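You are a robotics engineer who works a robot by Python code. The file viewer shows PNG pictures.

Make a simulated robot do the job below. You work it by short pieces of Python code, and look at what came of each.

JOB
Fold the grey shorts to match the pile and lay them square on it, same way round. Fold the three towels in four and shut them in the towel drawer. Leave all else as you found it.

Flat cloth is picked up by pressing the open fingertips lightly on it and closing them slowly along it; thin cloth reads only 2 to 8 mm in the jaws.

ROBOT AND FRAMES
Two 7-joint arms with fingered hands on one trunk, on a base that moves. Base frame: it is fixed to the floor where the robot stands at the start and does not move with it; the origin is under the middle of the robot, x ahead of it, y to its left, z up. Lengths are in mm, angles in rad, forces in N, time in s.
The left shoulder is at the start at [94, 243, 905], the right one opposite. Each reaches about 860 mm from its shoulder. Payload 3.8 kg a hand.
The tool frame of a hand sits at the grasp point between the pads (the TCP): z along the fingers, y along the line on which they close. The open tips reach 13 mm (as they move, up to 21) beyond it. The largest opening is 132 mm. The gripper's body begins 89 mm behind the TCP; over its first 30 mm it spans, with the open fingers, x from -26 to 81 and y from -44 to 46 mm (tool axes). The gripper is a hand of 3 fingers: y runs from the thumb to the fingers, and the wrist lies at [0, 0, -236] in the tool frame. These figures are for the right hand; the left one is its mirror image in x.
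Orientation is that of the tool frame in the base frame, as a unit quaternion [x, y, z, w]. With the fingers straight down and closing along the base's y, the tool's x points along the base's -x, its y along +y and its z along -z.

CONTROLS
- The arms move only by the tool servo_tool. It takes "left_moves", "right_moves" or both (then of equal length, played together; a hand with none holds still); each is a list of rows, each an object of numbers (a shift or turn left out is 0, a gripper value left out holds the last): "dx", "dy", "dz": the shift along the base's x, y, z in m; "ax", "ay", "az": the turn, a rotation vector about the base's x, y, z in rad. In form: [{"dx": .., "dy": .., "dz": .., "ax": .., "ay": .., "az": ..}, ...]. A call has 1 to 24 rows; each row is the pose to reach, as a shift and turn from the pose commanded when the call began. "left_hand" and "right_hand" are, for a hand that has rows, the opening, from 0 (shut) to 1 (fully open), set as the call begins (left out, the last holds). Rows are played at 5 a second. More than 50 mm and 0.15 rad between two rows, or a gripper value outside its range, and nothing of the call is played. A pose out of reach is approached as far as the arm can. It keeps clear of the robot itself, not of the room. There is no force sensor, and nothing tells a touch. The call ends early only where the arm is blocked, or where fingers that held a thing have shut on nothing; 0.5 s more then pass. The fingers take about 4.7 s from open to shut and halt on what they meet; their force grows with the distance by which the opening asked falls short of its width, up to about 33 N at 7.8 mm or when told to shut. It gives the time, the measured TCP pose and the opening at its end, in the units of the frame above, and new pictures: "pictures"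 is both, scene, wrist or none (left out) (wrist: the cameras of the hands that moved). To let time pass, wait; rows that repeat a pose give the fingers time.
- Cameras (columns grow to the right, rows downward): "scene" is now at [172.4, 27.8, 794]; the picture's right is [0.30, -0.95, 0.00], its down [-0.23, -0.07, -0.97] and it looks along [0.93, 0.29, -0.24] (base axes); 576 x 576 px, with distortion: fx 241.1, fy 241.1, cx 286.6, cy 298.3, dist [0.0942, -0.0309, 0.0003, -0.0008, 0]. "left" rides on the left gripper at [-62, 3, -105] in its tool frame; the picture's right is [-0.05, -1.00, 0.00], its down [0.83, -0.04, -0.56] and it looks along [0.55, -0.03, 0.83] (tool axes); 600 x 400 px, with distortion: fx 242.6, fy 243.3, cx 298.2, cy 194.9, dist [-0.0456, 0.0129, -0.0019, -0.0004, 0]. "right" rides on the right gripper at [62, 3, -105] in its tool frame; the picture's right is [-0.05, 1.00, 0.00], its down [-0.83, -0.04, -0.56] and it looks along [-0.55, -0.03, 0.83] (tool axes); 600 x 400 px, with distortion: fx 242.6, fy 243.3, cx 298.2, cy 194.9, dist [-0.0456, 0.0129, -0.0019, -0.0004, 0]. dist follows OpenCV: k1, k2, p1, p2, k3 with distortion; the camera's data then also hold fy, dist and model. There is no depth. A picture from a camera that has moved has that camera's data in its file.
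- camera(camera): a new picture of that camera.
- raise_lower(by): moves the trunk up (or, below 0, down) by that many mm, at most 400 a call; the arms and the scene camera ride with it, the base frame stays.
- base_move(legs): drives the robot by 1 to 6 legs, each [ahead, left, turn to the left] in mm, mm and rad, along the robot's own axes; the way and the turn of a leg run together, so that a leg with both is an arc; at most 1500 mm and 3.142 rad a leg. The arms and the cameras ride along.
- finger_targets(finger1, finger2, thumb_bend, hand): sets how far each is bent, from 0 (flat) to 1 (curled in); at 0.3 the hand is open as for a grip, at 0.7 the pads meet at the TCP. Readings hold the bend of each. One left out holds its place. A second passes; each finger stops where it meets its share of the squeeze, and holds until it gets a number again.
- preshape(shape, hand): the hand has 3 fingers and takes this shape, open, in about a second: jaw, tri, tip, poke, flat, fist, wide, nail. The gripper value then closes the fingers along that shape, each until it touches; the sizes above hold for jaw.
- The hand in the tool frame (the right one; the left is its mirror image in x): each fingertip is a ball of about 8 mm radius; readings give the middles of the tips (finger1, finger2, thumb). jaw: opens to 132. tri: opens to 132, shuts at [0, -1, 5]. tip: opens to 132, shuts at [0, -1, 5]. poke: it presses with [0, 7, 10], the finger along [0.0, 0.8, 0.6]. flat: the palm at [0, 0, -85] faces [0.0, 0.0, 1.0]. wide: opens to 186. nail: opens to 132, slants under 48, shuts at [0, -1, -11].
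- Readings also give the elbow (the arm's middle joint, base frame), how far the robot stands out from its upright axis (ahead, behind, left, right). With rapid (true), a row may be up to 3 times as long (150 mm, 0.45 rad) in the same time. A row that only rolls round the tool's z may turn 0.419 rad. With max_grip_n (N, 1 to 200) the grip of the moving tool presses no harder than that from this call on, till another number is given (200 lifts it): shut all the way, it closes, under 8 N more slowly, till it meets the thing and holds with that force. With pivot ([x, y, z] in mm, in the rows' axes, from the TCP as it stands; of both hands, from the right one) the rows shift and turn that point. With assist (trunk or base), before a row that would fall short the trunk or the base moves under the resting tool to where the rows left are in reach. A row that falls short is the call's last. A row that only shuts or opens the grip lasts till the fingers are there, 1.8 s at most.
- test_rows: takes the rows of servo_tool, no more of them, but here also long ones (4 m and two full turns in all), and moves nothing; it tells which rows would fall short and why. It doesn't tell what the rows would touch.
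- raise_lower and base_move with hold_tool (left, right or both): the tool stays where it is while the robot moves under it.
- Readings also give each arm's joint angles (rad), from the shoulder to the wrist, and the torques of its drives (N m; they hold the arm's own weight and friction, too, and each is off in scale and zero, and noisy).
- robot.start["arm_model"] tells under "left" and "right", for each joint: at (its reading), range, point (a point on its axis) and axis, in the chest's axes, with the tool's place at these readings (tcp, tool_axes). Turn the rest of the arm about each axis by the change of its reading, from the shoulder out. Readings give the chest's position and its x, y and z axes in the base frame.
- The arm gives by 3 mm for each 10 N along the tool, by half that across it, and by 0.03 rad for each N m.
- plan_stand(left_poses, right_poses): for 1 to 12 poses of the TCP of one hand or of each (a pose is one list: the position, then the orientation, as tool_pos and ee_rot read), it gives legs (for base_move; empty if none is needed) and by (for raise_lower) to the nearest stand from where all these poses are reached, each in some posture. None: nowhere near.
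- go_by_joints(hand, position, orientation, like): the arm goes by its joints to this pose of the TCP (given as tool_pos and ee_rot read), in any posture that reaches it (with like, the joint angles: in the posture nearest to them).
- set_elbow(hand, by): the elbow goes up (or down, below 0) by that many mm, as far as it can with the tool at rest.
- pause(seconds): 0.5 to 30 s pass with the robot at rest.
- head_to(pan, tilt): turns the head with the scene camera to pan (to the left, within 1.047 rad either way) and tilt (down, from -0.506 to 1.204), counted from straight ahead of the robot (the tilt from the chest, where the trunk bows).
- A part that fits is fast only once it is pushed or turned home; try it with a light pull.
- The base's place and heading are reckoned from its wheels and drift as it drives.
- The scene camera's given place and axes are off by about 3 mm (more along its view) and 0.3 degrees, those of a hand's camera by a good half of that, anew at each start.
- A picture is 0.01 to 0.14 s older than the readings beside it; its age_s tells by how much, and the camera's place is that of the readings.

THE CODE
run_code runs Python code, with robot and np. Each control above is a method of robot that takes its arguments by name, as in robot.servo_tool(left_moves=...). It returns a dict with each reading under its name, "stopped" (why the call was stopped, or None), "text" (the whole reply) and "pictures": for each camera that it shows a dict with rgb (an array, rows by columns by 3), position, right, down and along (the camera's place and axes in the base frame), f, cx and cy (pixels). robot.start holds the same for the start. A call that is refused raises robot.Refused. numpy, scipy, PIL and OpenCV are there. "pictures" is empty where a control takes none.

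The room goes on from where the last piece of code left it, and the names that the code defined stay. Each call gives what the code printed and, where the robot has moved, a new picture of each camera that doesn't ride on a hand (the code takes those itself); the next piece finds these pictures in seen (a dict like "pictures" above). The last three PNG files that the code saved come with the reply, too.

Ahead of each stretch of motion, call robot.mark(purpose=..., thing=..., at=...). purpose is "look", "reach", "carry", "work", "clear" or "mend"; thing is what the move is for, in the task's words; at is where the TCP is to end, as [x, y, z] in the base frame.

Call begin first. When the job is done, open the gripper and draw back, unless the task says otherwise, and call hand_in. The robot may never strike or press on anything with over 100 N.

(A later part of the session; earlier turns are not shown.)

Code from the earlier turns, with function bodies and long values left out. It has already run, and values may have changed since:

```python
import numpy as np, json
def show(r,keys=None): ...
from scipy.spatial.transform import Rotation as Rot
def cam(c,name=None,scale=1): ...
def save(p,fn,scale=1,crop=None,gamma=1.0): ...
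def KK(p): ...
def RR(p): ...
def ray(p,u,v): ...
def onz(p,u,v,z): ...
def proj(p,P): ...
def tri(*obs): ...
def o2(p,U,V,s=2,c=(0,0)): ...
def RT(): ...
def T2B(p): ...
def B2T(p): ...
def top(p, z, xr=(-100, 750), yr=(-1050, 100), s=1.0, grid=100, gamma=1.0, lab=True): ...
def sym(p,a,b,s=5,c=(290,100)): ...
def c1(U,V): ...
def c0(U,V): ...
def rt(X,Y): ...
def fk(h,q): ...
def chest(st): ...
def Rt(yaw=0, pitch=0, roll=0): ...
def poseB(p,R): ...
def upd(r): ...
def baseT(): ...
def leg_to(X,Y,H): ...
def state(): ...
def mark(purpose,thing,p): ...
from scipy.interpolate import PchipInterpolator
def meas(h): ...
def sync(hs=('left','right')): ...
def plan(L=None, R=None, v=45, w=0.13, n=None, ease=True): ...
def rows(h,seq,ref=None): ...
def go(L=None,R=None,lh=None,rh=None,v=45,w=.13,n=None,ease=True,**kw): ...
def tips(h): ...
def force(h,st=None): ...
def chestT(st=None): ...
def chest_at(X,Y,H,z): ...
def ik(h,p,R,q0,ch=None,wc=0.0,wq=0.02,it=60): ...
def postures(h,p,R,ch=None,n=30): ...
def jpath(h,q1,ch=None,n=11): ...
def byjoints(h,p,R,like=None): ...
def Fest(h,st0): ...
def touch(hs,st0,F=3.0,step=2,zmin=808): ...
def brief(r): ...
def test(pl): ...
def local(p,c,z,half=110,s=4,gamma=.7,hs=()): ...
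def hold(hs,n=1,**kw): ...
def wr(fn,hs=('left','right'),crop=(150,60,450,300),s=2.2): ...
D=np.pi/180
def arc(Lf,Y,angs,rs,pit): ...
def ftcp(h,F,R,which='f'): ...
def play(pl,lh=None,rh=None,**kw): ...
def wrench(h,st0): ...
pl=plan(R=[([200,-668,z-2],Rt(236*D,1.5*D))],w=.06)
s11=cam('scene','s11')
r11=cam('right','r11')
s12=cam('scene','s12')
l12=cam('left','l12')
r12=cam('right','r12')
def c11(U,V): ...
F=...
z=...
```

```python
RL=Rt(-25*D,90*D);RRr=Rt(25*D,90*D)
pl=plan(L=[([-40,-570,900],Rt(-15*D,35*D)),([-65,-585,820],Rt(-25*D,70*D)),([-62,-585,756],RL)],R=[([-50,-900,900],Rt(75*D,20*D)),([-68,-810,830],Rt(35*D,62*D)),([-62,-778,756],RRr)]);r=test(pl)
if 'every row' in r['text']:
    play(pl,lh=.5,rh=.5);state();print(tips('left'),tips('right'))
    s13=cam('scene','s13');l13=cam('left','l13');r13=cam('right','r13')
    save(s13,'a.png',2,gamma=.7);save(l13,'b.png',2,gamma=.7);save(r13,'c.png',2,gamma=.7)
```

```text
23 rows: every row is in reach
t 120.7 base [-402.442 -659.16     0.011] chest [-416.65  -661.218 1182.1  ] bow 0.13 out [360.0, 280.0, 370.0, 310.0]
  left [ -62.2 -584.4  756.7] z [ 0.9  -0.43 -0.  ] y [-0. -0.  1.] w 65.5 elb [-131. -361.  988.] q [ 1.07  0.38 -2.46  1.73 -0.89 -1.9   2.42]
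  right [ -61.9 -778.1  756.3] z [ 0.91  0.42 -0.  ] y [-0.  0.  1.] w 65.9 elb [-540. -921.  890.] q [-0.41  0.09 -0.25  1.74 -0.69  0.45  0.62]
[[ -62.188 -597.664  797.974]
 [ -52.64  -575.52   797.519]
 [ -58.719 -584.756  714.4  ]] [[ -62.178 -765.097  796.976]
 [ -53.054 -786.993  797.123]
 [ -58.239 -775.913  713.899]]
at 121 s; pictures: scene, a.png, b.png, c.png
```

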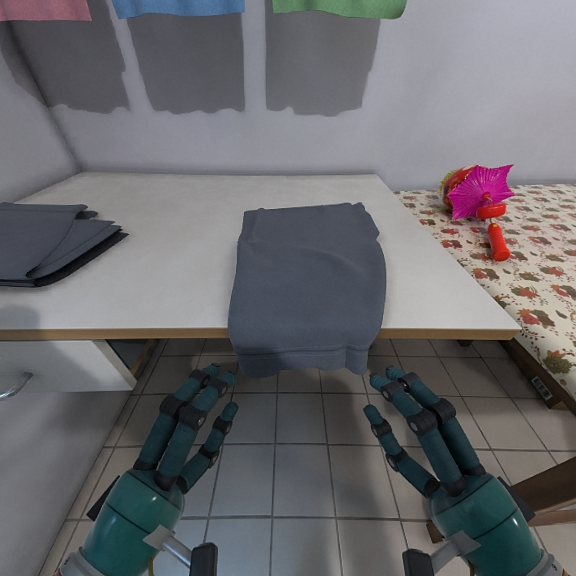

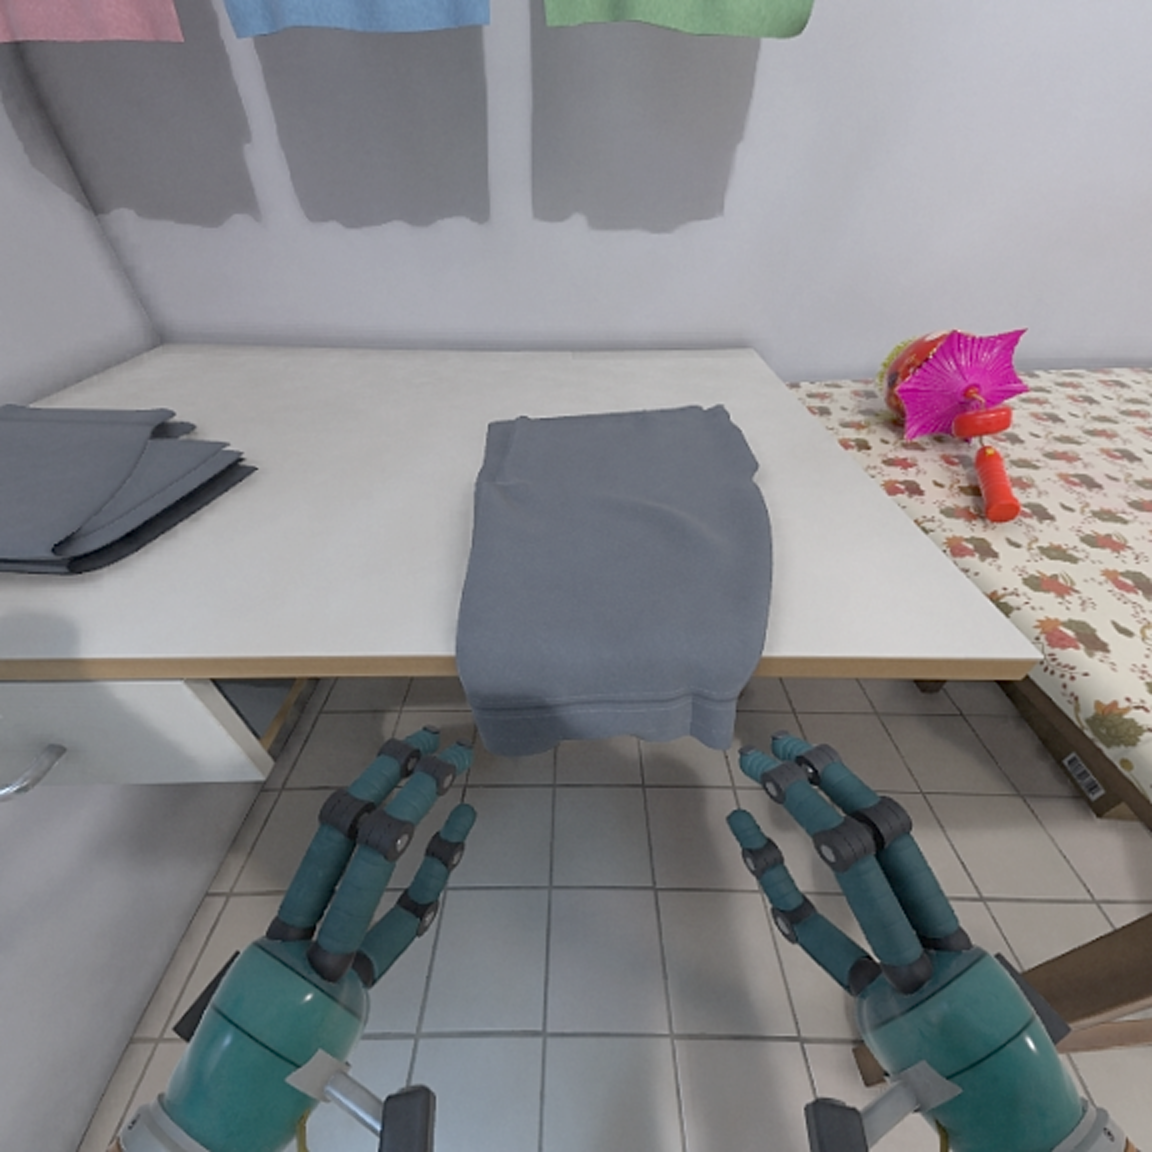

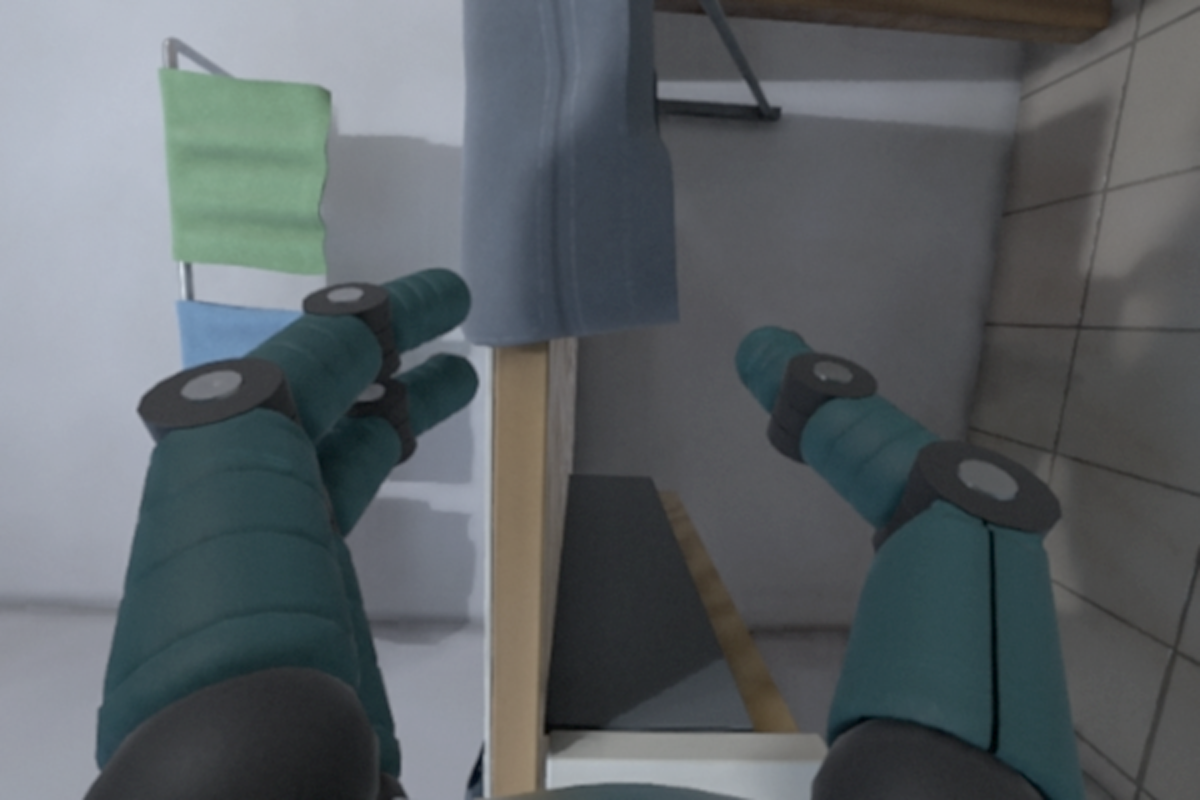

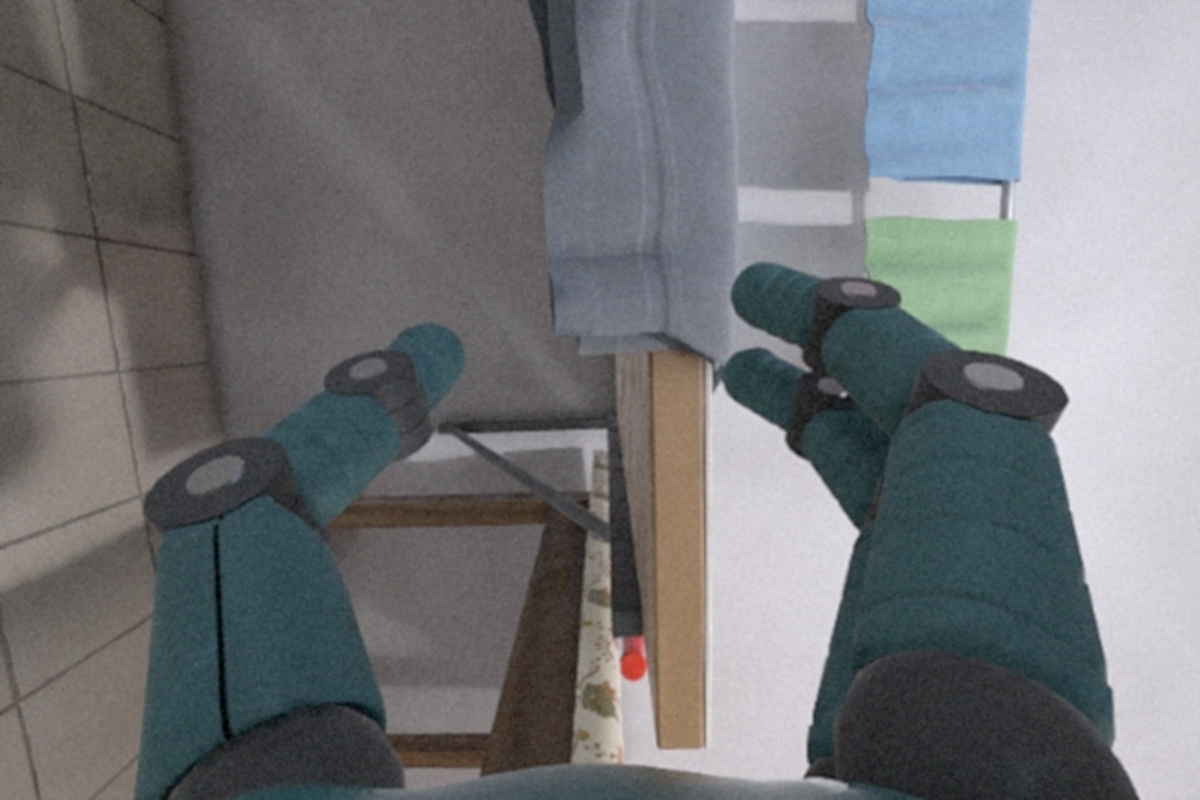

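```python
sync()
def Ry(a): return Rot.from_euler('y',a).as_matrix()   # + pitches a forward-pointing hand down
YL,YR=-620,-742
Ls=[([-45,-600,779],RL),([16,YL,779],RL),([16,YL,800],RL),([-22,YL,802],RL),([-45,YL,900],Ry(30*D)@RL),([-72,YL,1040],Ry(75*D)@RL)]
Rs=[([-45,-762,779],RRr),([18,YR,781],RRr),([18,YR,800],RRr),([-22,YR,802],RRr),([-45,YR,900],Ry(30*D)@RRr),([-72,YR,1040],Ry(75*D)@RRr)]
r=test(plan(L=Ls,R=Rs));print(r['text'])
for n,uv,p in (('under L',(548,345),l13),('top L',(492,347),l13),('under R',(652,352),r13),('top R',(706,360),r13)):
    d=RT().T@ray(*o2(p,*uv));o=B2T(p['position']);print(n,(o+d*(11-o[0])/d[0]).round())
print(B2T(tri(o2(l13,678,321),o2(s13,490,752))[0]),B2T(tri(o2(r13,555,332),o2(s13,731,750))[0]),B2T(tri(o2(r13,580,354),o2(r12,785,472))[0]))
```

```text
15 rows: left hand would fall short: row 9, 10, 11, 12, 13, 14, 15 (row 9: joint 4 at its end (1 is at the shoulder); short by 11.0 mm and 0.052 rad; another p | right hand would fall short: row 9, 10, 11, 12, 13, 14, 15 (row 9: joint 4 at its end (1 is at the shoulder); short by 21.0 mm and 0.105 rad; another 
left hand would fall short: row 9, 10, 11, 12, 13, 14, 15 (row 9: joint 4 at its end (1 is at the shoulder); short by 11.0 mm and 0.052 rad; another posture of the arm reaches the last pose; with assist the robot looks for a place from which the rows are in reach)
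right hand would fall short: row 9, 10, 11, 12, 13, 14, 15 (row 9: joint 4 at its end (1 is at the shoulder); short by 21.0 mm and 0.105 rad; another posture of the arm reaches the last pose; with assist the robot looks for a place from which the rows are in reach)
left fingertips at the last pose, as now bent (base frame): [[427.0, -255.0, 1050.0], [437.0, -235.0, 1040.0], [356.0, -218.0, 1025.0]]
right fingertips at the last pose, as now bent (base frame): [[396.0, -345.0, 1051.0], [392.0, -366.0, 1041.0], [318.0, -330.0, 1025.0]]
under L [  11. -584.  773.]
top L [  11. -582.  795.]
under R [  11. -783.  776.]
top R [  11. -787.  798.]
[ -15.104 -596.206  727.333] [ -19.349 -770.392  740.793] [   1.058 -779.086  750.609]
at 121 s; pictures: scene
```

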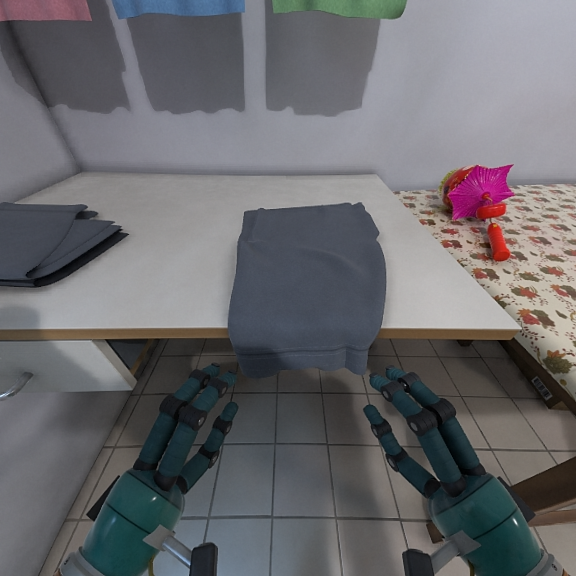

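```python
Ls=[([-30,YL,800],RL),([-35,YL,840],Ry(45*D)@RL),([-45,YL,920],Ry(82*D)@RL),([-66,YL,1040],Ry(85*D)@RL)]
Rs=[([-22,YR,800],RRr),([-30,YR,840],Ry(45*D)@RRr),([-45,YR,920],Ry(82*D)@RRr),([-66,YR,1040],Ry(85*D)@RRr)]
r=test(plan(L=Ls,R=Rs))
if 'every row' in r['text']:
    go(L=[([-52,-596,773],RL)],R=[([-52,-768,779],RRr)],lh=.85,rh=.8,n=7)
    print(tips('left'),tips('right'))
    go(L=[([13,YL,776],RL)],R=[([17,YR,782],RRr)],v=22)
    print(tips('left'),tips('right'))
    wr('a.png',crop=(130,20,470,300),s=2)
```

```text
17 rows: every row is in reach
[[ -52.902 -608.817  835.773]
 [ -43.154 -587.653  835.482]
 [ -48.818 -598.09   706.38 ]] [[ -53.423 -754.514  838.475]
 [ -42.355 -776.606  839.093]
 [ -48.992 -766.794  716.989]]
[[  13.144 -633.631  838.373]
 [  22.703 -612.381  838.082]
 [  17.134 -622.866  708.98 ]] [[  15.916 -728.564  841.525]
 [  26.985 -750.658  842.045]
 [  20.165 -740.393  719.988]]
at 124 s; pictures: scene, a.png
```

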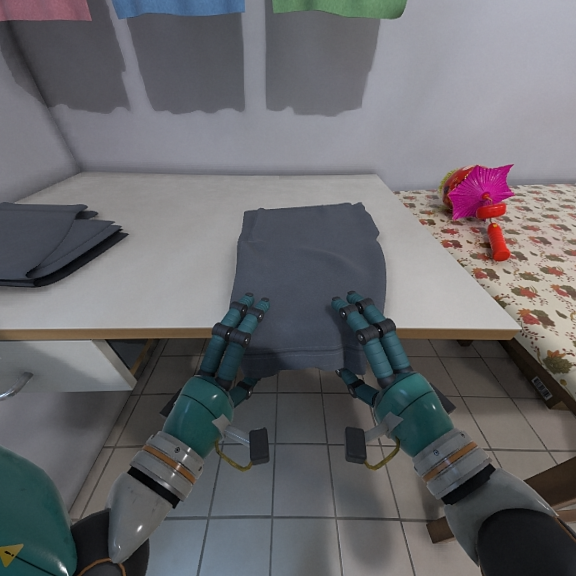

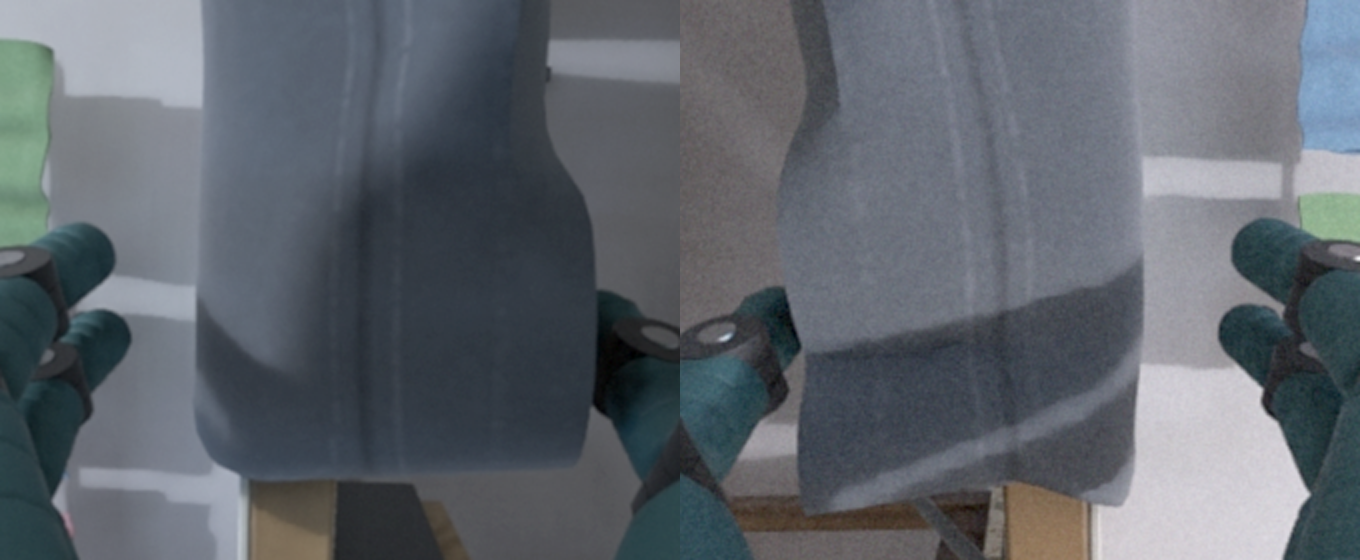

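```python
def scoop(h,R,Y,pts,ts,half0,N=20):
    out=[];f=PchipInterpolator(ts,np.array(pts,float))
    for i in range(N):
        t=.2*(i+1);x,z=f(min(t,ts[-1]));half=max(10,half0-14*t)
        out.append((np.array([x,Y,z])-R@[0,-half,4],R))
    return out
mark('work','grey shorts',[-30,-742,800])
pl={'left':scoop('left',RL,-622,[(17,709),(9,742),(-16,768),(-33,788)],[0,.8,1.5,2.4],65),'right':scoop('right',RRr,-742,[(20,720),(14,749),(-7,768),(-20,790)],[0,.8,1.5,2.4],61)}
r=test(pl);play(pl,lh=0,rh=0,max_grip_n=20);state()
wr('a.png',crop=(130,20,470,300),s=2);s=cam('scene');save(s,'b.png',3,gamma=.7,crop=(150,190,460,440))
```

```text
20 rows: every row is in reach
t 128.6 base [-402.442 -659.16     0.011] chest [-416.112 -661.243 1181.8  ] bow 0.13 out [400.0, 280.0, 420.0, 330.0]
  left [ -36.8 -620.6  797.1] z [ 0.91 -0.42 -0.  ] y [ 0. -0.  1.] w 0.0 elb [-152. -311.  984.] q [ 0.97  0.55 -2.1   1.85 -1.04 -1.62  2.16]
  right [ -23.3 -743.7  799.9] z [ 0.91  0.42 -0.  ] y [ 0. -0.  1.] w 0.0 elb [-513. -931.  879.] q [-0.32  0.12 -0.36  1.86 -0.71  0.21  0.68]
at 129 s; pictures: scene, a.png, b.png
```

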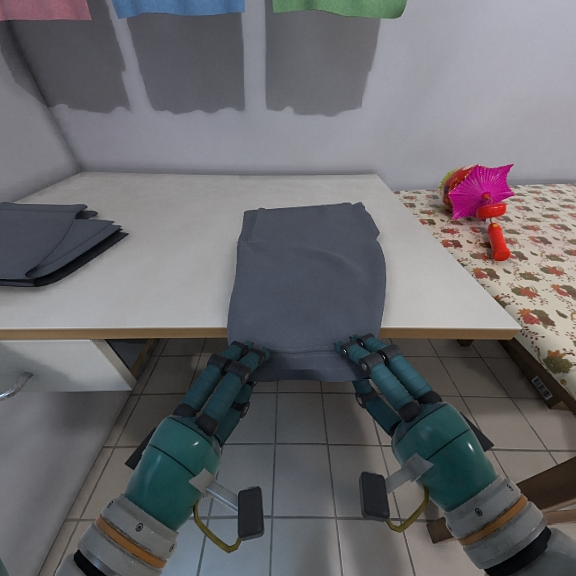

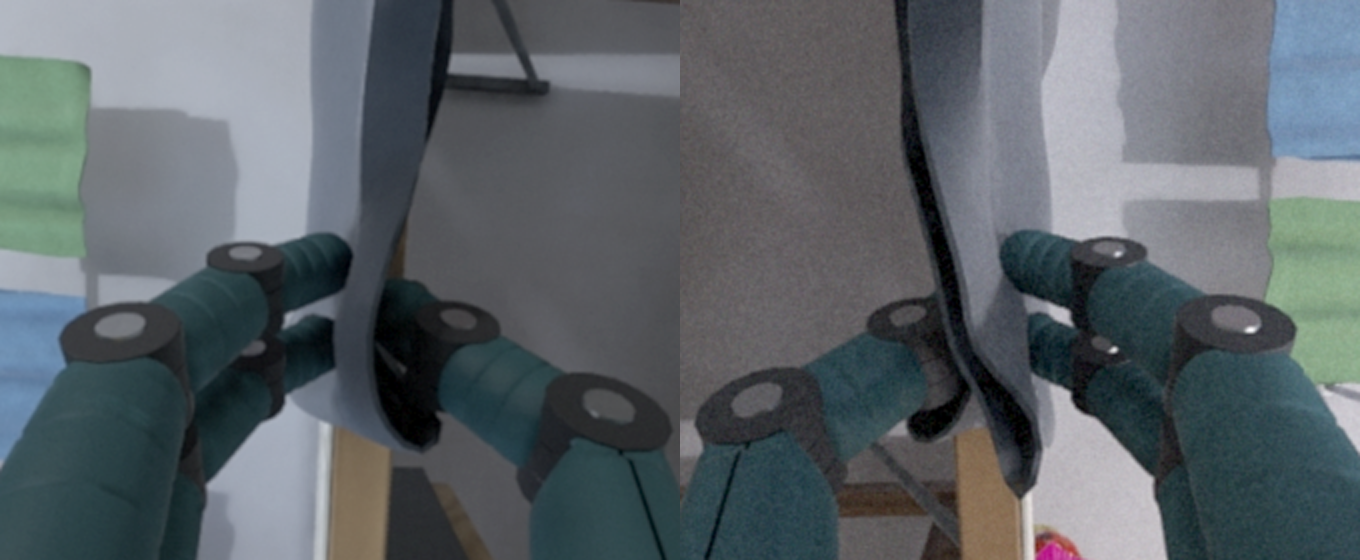

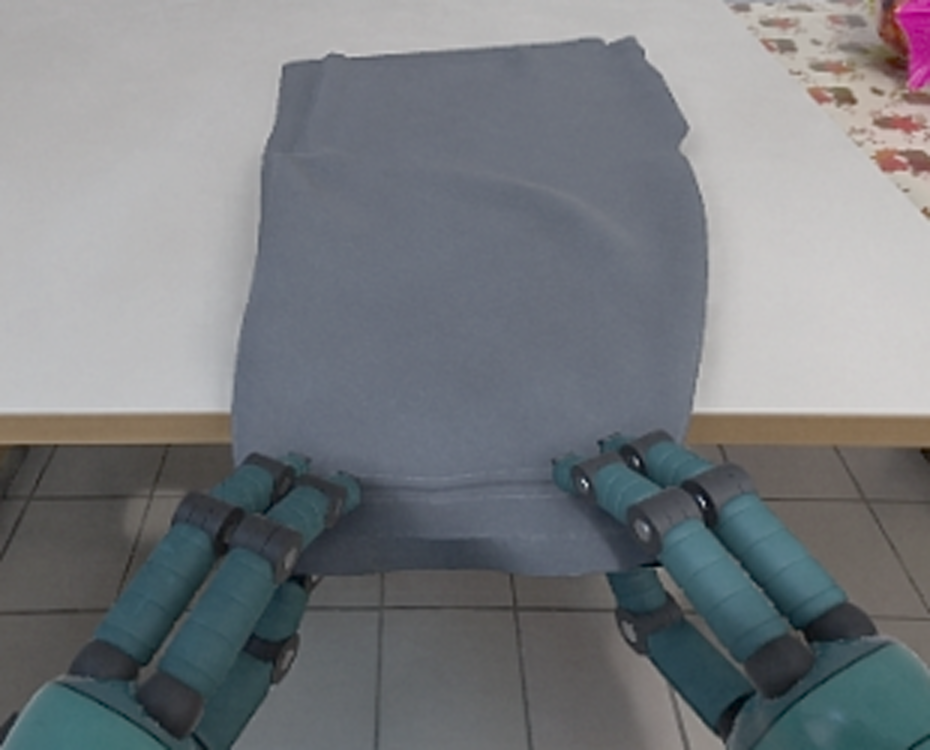

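```python
YL,YR=-620,-744
Ls=[([-42,YL,840],Ry(45*D)@RL),([-52,YL,920],Ry(82*D)@RL),([-64,YL,1020],Ry(85*D)@RL)]
Rs=[([-36,YR,842],Ry(45*D)@RRr),([-52,YR,920],Ry(82*D)@RRr),([-64,YR,1020],Ry(85*D)@RRr)]
pl=plan(L=Ls,R=Rs,v=28);r=test(pl)
if 'every row' in r['text']: play(pl)
state();s=cam('scene');save(s,'a.png',2,gamma=.7);l=cam('left');r=cam('right');save(l,'b.png',2,gamma=.7);save(r,'c.png',2,gamma=.7)
```

```text
16 rows: every row is in reach
t 132.5 base [-402.442 -659.16     0.011] chest [-416.333 -661.214 1182.1  ] bow 0.13 out [380.0, 280.0, 480.0, 510.0]
  left [ -64.4 -621.1 1019.4] z [ 0.08 -0.42 -0.9 ] y [1.   0.   0.08] w 0.0 elb [-145. -253. 1350.] q [ 2.1   1.12 -1.82  2.29  1.8  -0.7   1.46]
  right [ -63.8 -743.4 1019.1] z [ 0.08  0.42 -0.9 ] y [ 1.   -0.01  0.09] w 0.0 elb [ -139. -1092.  1076.] q [ 0.99  0.86 -0.48  2.32  1.51 -1.69  1.44]
at 133 s; pictures: scene, a.png, b.png, c.png
```

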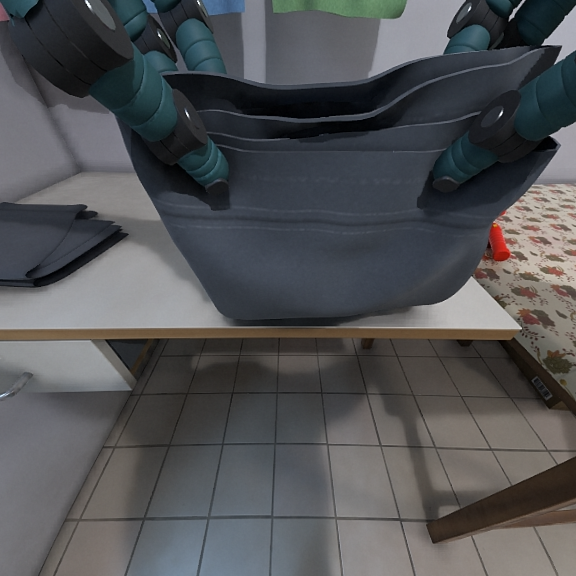

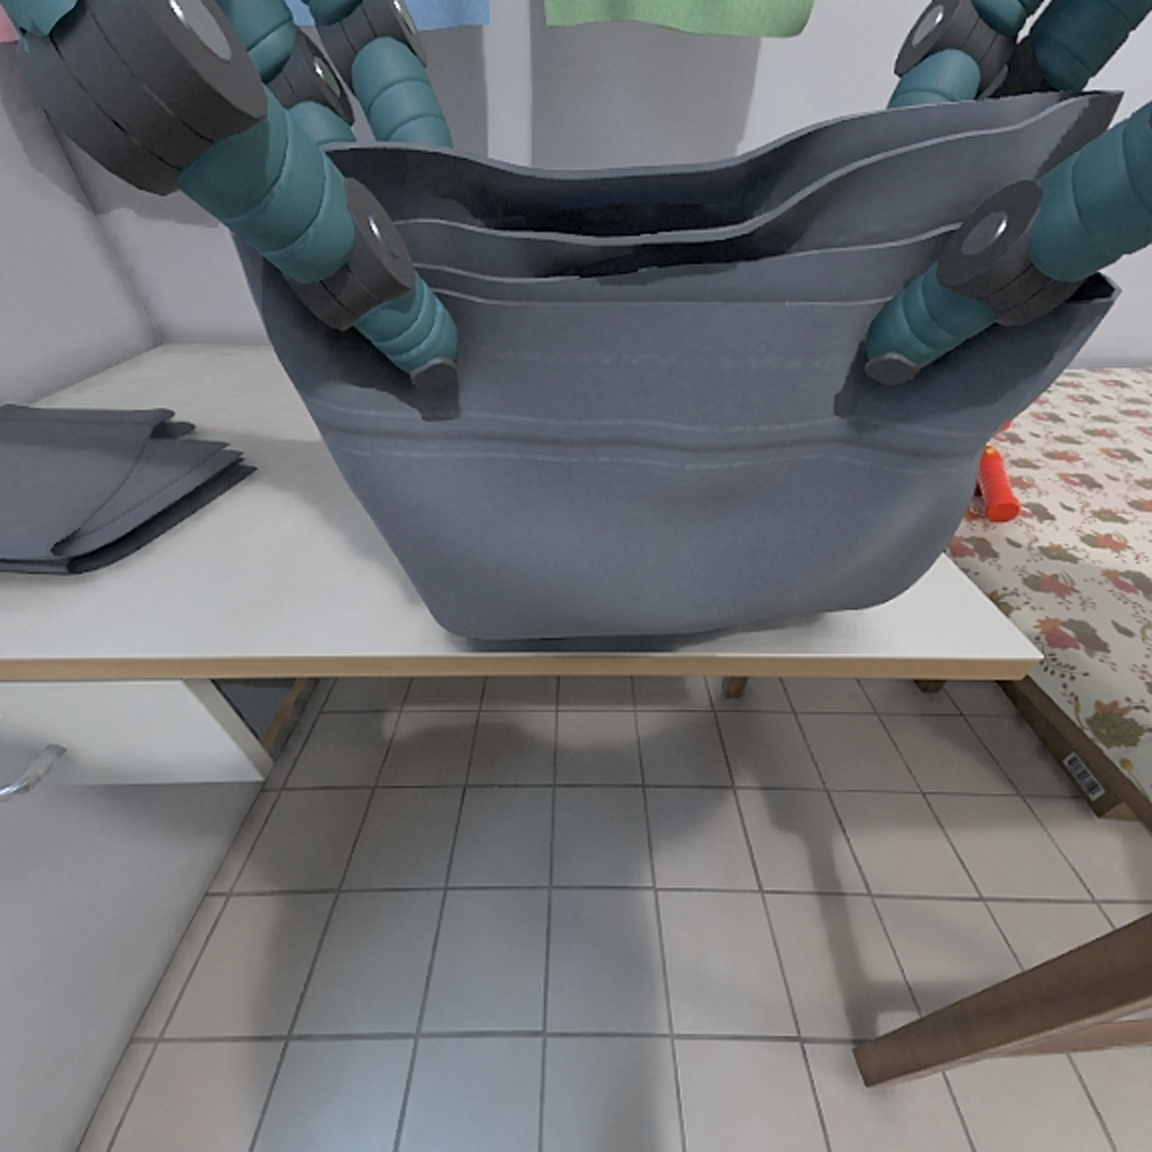

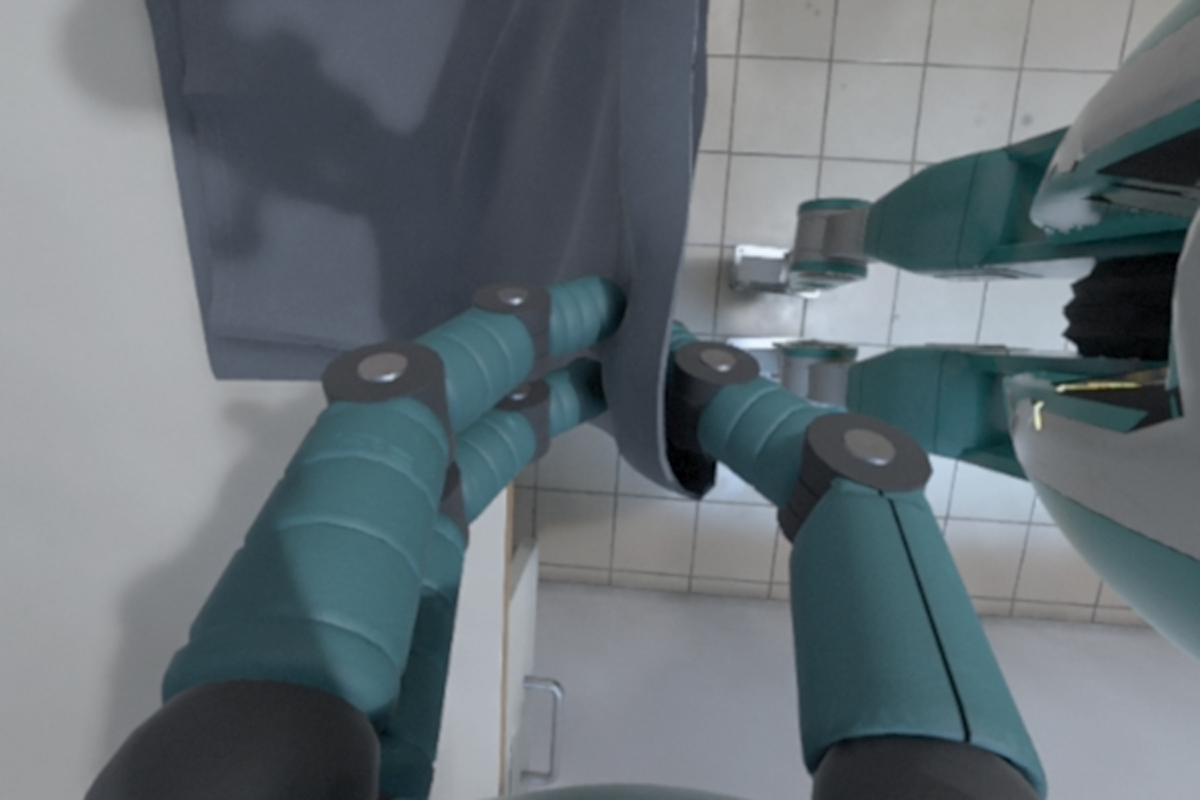

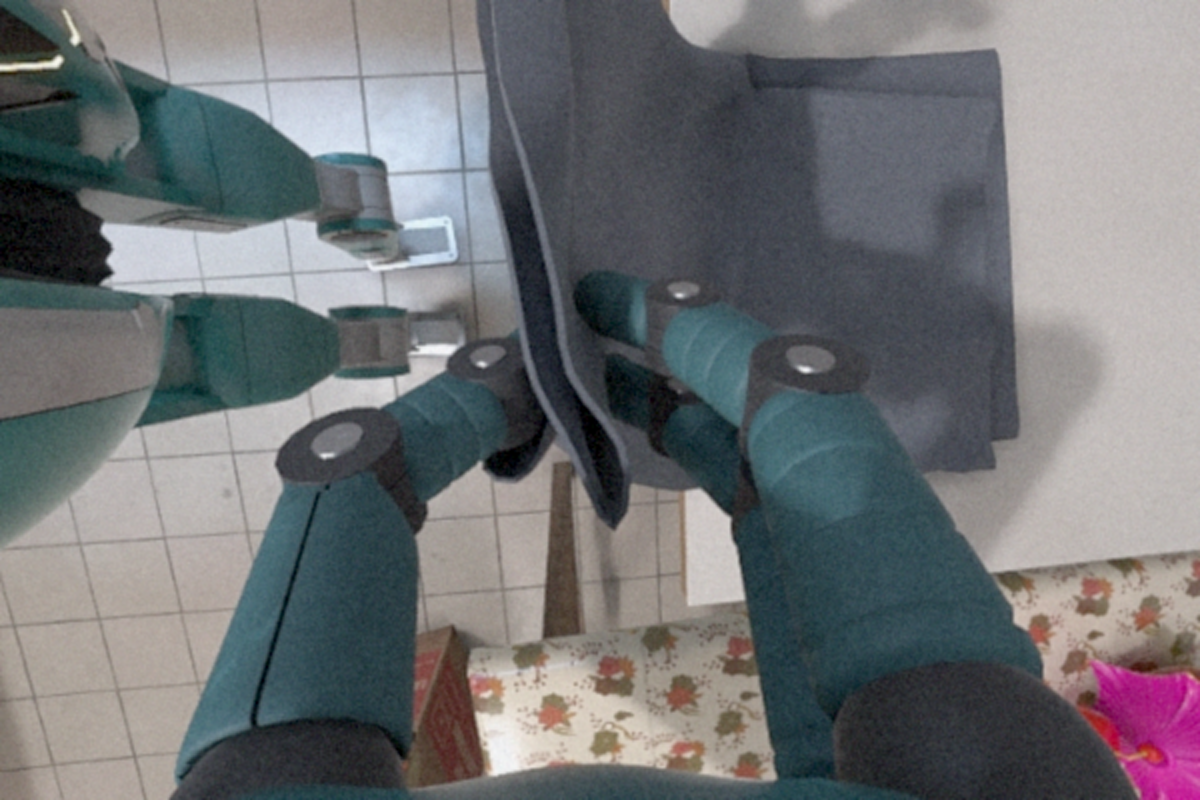

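```python
save(top(r,804,xr=(-50,350),yr=(-1000,-500),s=2,grid=50,gamma=.6),'a.png');save(top(l,804,xr=(-50,350),yr=(-1000,-500),s=2,grid=50,gamma=.6),'b.png')
for n,p,uv in(('in lower',r,(997,50)),('in upper',r,(1000,97)),('out lower',r,(1018,436)),('out upper',r,(995,468)),('crotch',r,(748,57)),('L in lower',l,(216,378)),('edge',r,(688,604)),('edgeL',l,(505,640))): print(n,B2T(onz(*o2(p,*uv),803)).round())
```

```text
in lower [ 237. -565.  803.]
in upper [ 241. -595.  803.]
out lower [ 274. -841.  803.]
out upper [ 257. -865.  803.]
crotch [  60. -568.  803.]
L in lower [ 236. -572.  803.]
edge [   9. -955.  803.]
edgeL [  11. -378.  803.]
at 133 s; pictures: a.png, b.png
```

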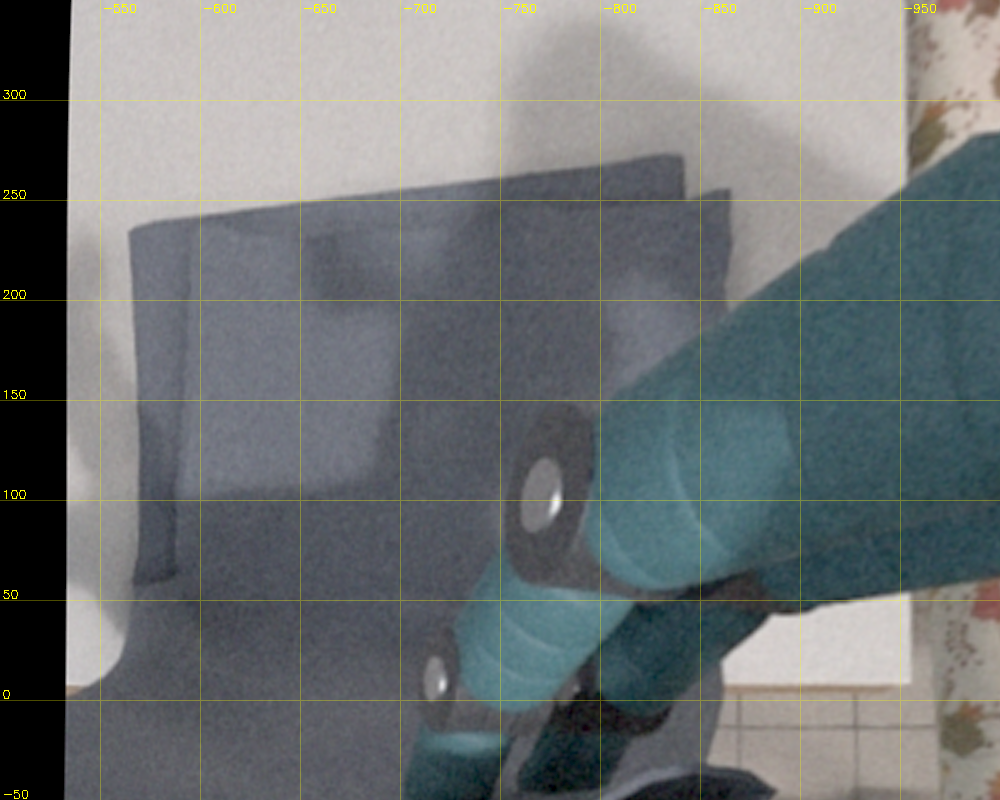

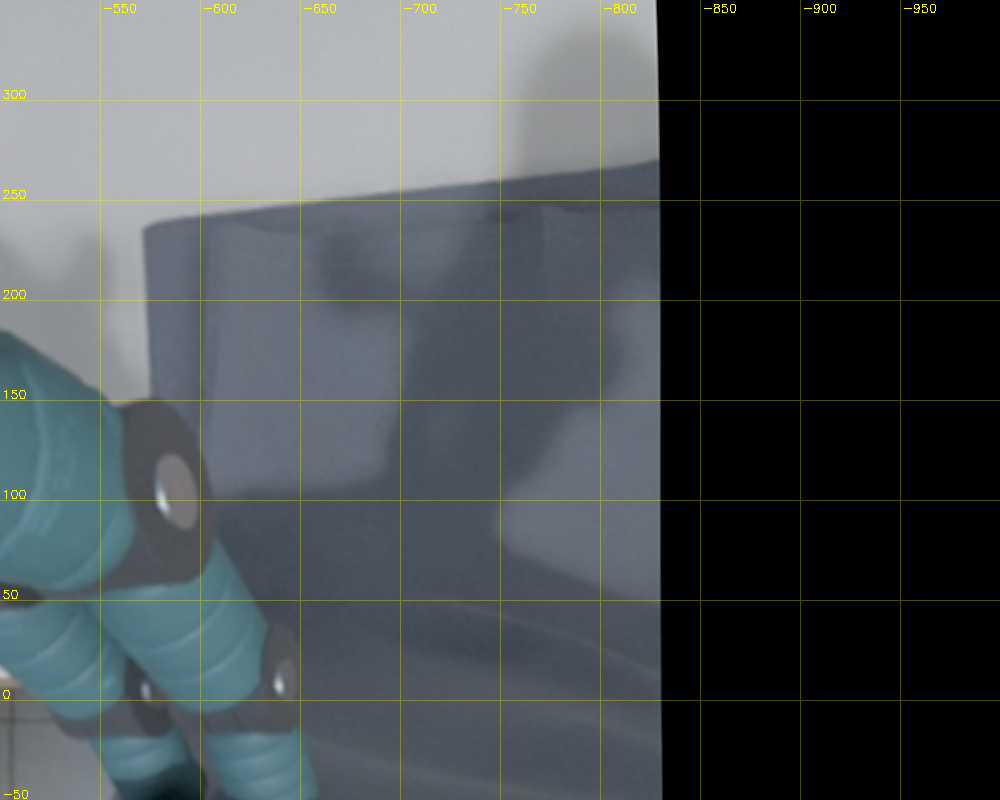

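```python
pl=plan(L=[([-64,-612,1062],None)],R=[([-62,-736,1062],None)],v=20);r=test(pl);play(pl)
r=cam('right');l=cam('left');save(np.hstack([top(l,804,xr=(-50,350),yr=(-900,-500),s=1.5,grid=50,gamma=.6),top(r,804,xr=(-50,350),yr=(-900,-500),s=1.5,grid=50,gamma=.6)]),'a.png')
```

```text
4 rows: every row is in reach
at 134 s; pictures: scene, a.png
```

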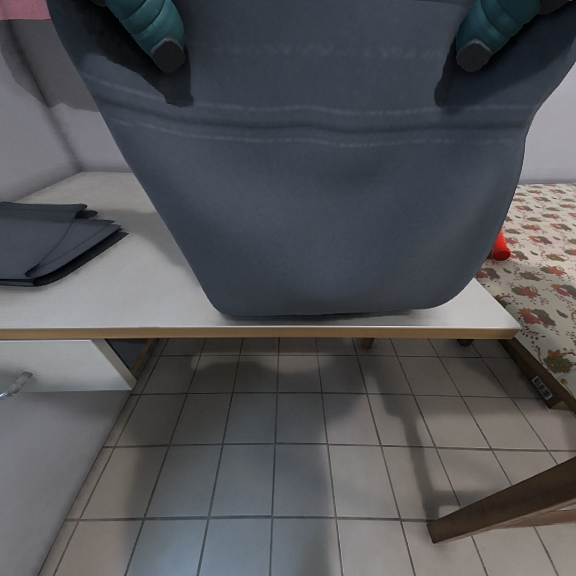

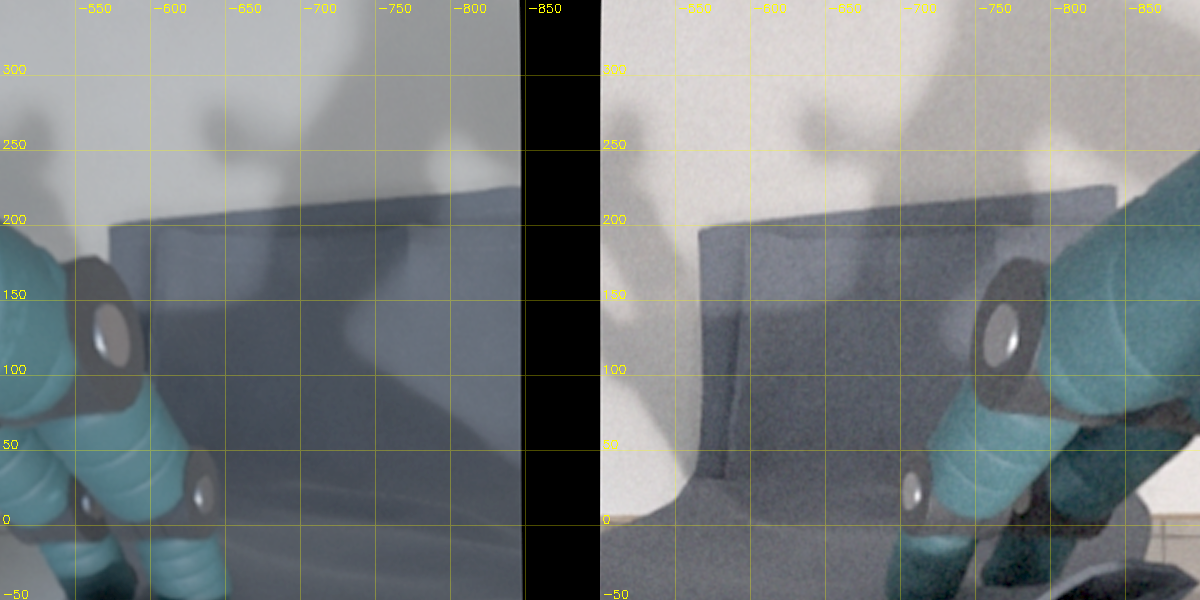

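```python
go(L=[([-60,-608,1052],None)],R=[([-58,-732,1052],None)],n=1)
upd(robot.base_move(legs=[leg_to(-285,-650,0.011)]));sync();state()
Rz3=Rot.from_euler('z',3*D).as_matrix()
Ls=[([135,-592,1005],Ry(92*D)@RL),([203,-586,915],Rz3@Ry(100*D)@RL),([232,-583,836],Rz3@Ry(102*D)@RL)]
Rs=[([138,-716,1005],Ry(92*D)@RRr),([208,-710,915],Rz3@Ry(100*D)@RRr),([238,-707,836],Rz3@Ry(102*D)@RRr)]
pl=plan(L=Ls,R=Rs,v=26);r=test(pl)
if 'every row' in r['text']: play(pl)
state();s=cam('scene');save(s,'a.png',2,gamma=.7);l=cam('left');r=cam('right');save(l,'b.png',2,gamma=.7);save(r,'c.png',2,gamma=.7)
```

```text
t 136.6 base [-286.494 -651.752    0.006] chest [-304.129 -652.773 1181.4  ] bow 0.14 out [390.0, 280.0, 500.0, 500.0]
  left [  51.4 -602.3 1051.2] z [ 0.08 -0.42 -0.9 ] y [ 1.   -0.    0.09] w 0.0 elb [ -48. -229. 1355.] q [ 2.12  1.19 -1.74  2.28  1.93 -0.79  1.36]
  right [  52.7 -724.2 1051.7] z [ 0.08  0.42 -0.9 ] y [ 1.   -0.01  0.09] w 0.0 elb [   -8. -1073.  1104.] q [ 1.12  0.86 -0.49  2.28  1.58 -1.69  1.49]
13 rows: every row is in reach
t 139.8 base [-286.305 -651.687    0.006] chest [-303.435 -652.639 1181.2  ] bow 0.14 out [630.0, 280.0, 410.0, 380.0]
  left [ 232.  -585.4  836. ] z [-0.17 -0.43 -0.89] y [ 0.98  0.05 -0.21] w 0.0 elb [  48. -324. 1164.] q [ 1.53  0.67 -1.68  1.12  2.26 -1.03  0.56]
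  right [ 237.6 -704.3  835.8] z [-0.21  0.42 -0.89] y [ 0.98  0.05 -0.2 ] w 0.0 elb [  27. -949. 1053.] q [ 1.17  0.45 -0.77  0.99  1.46 -1.54  0.59]
at 140 s; pictures: scene, a.png, b.png, c.png
```

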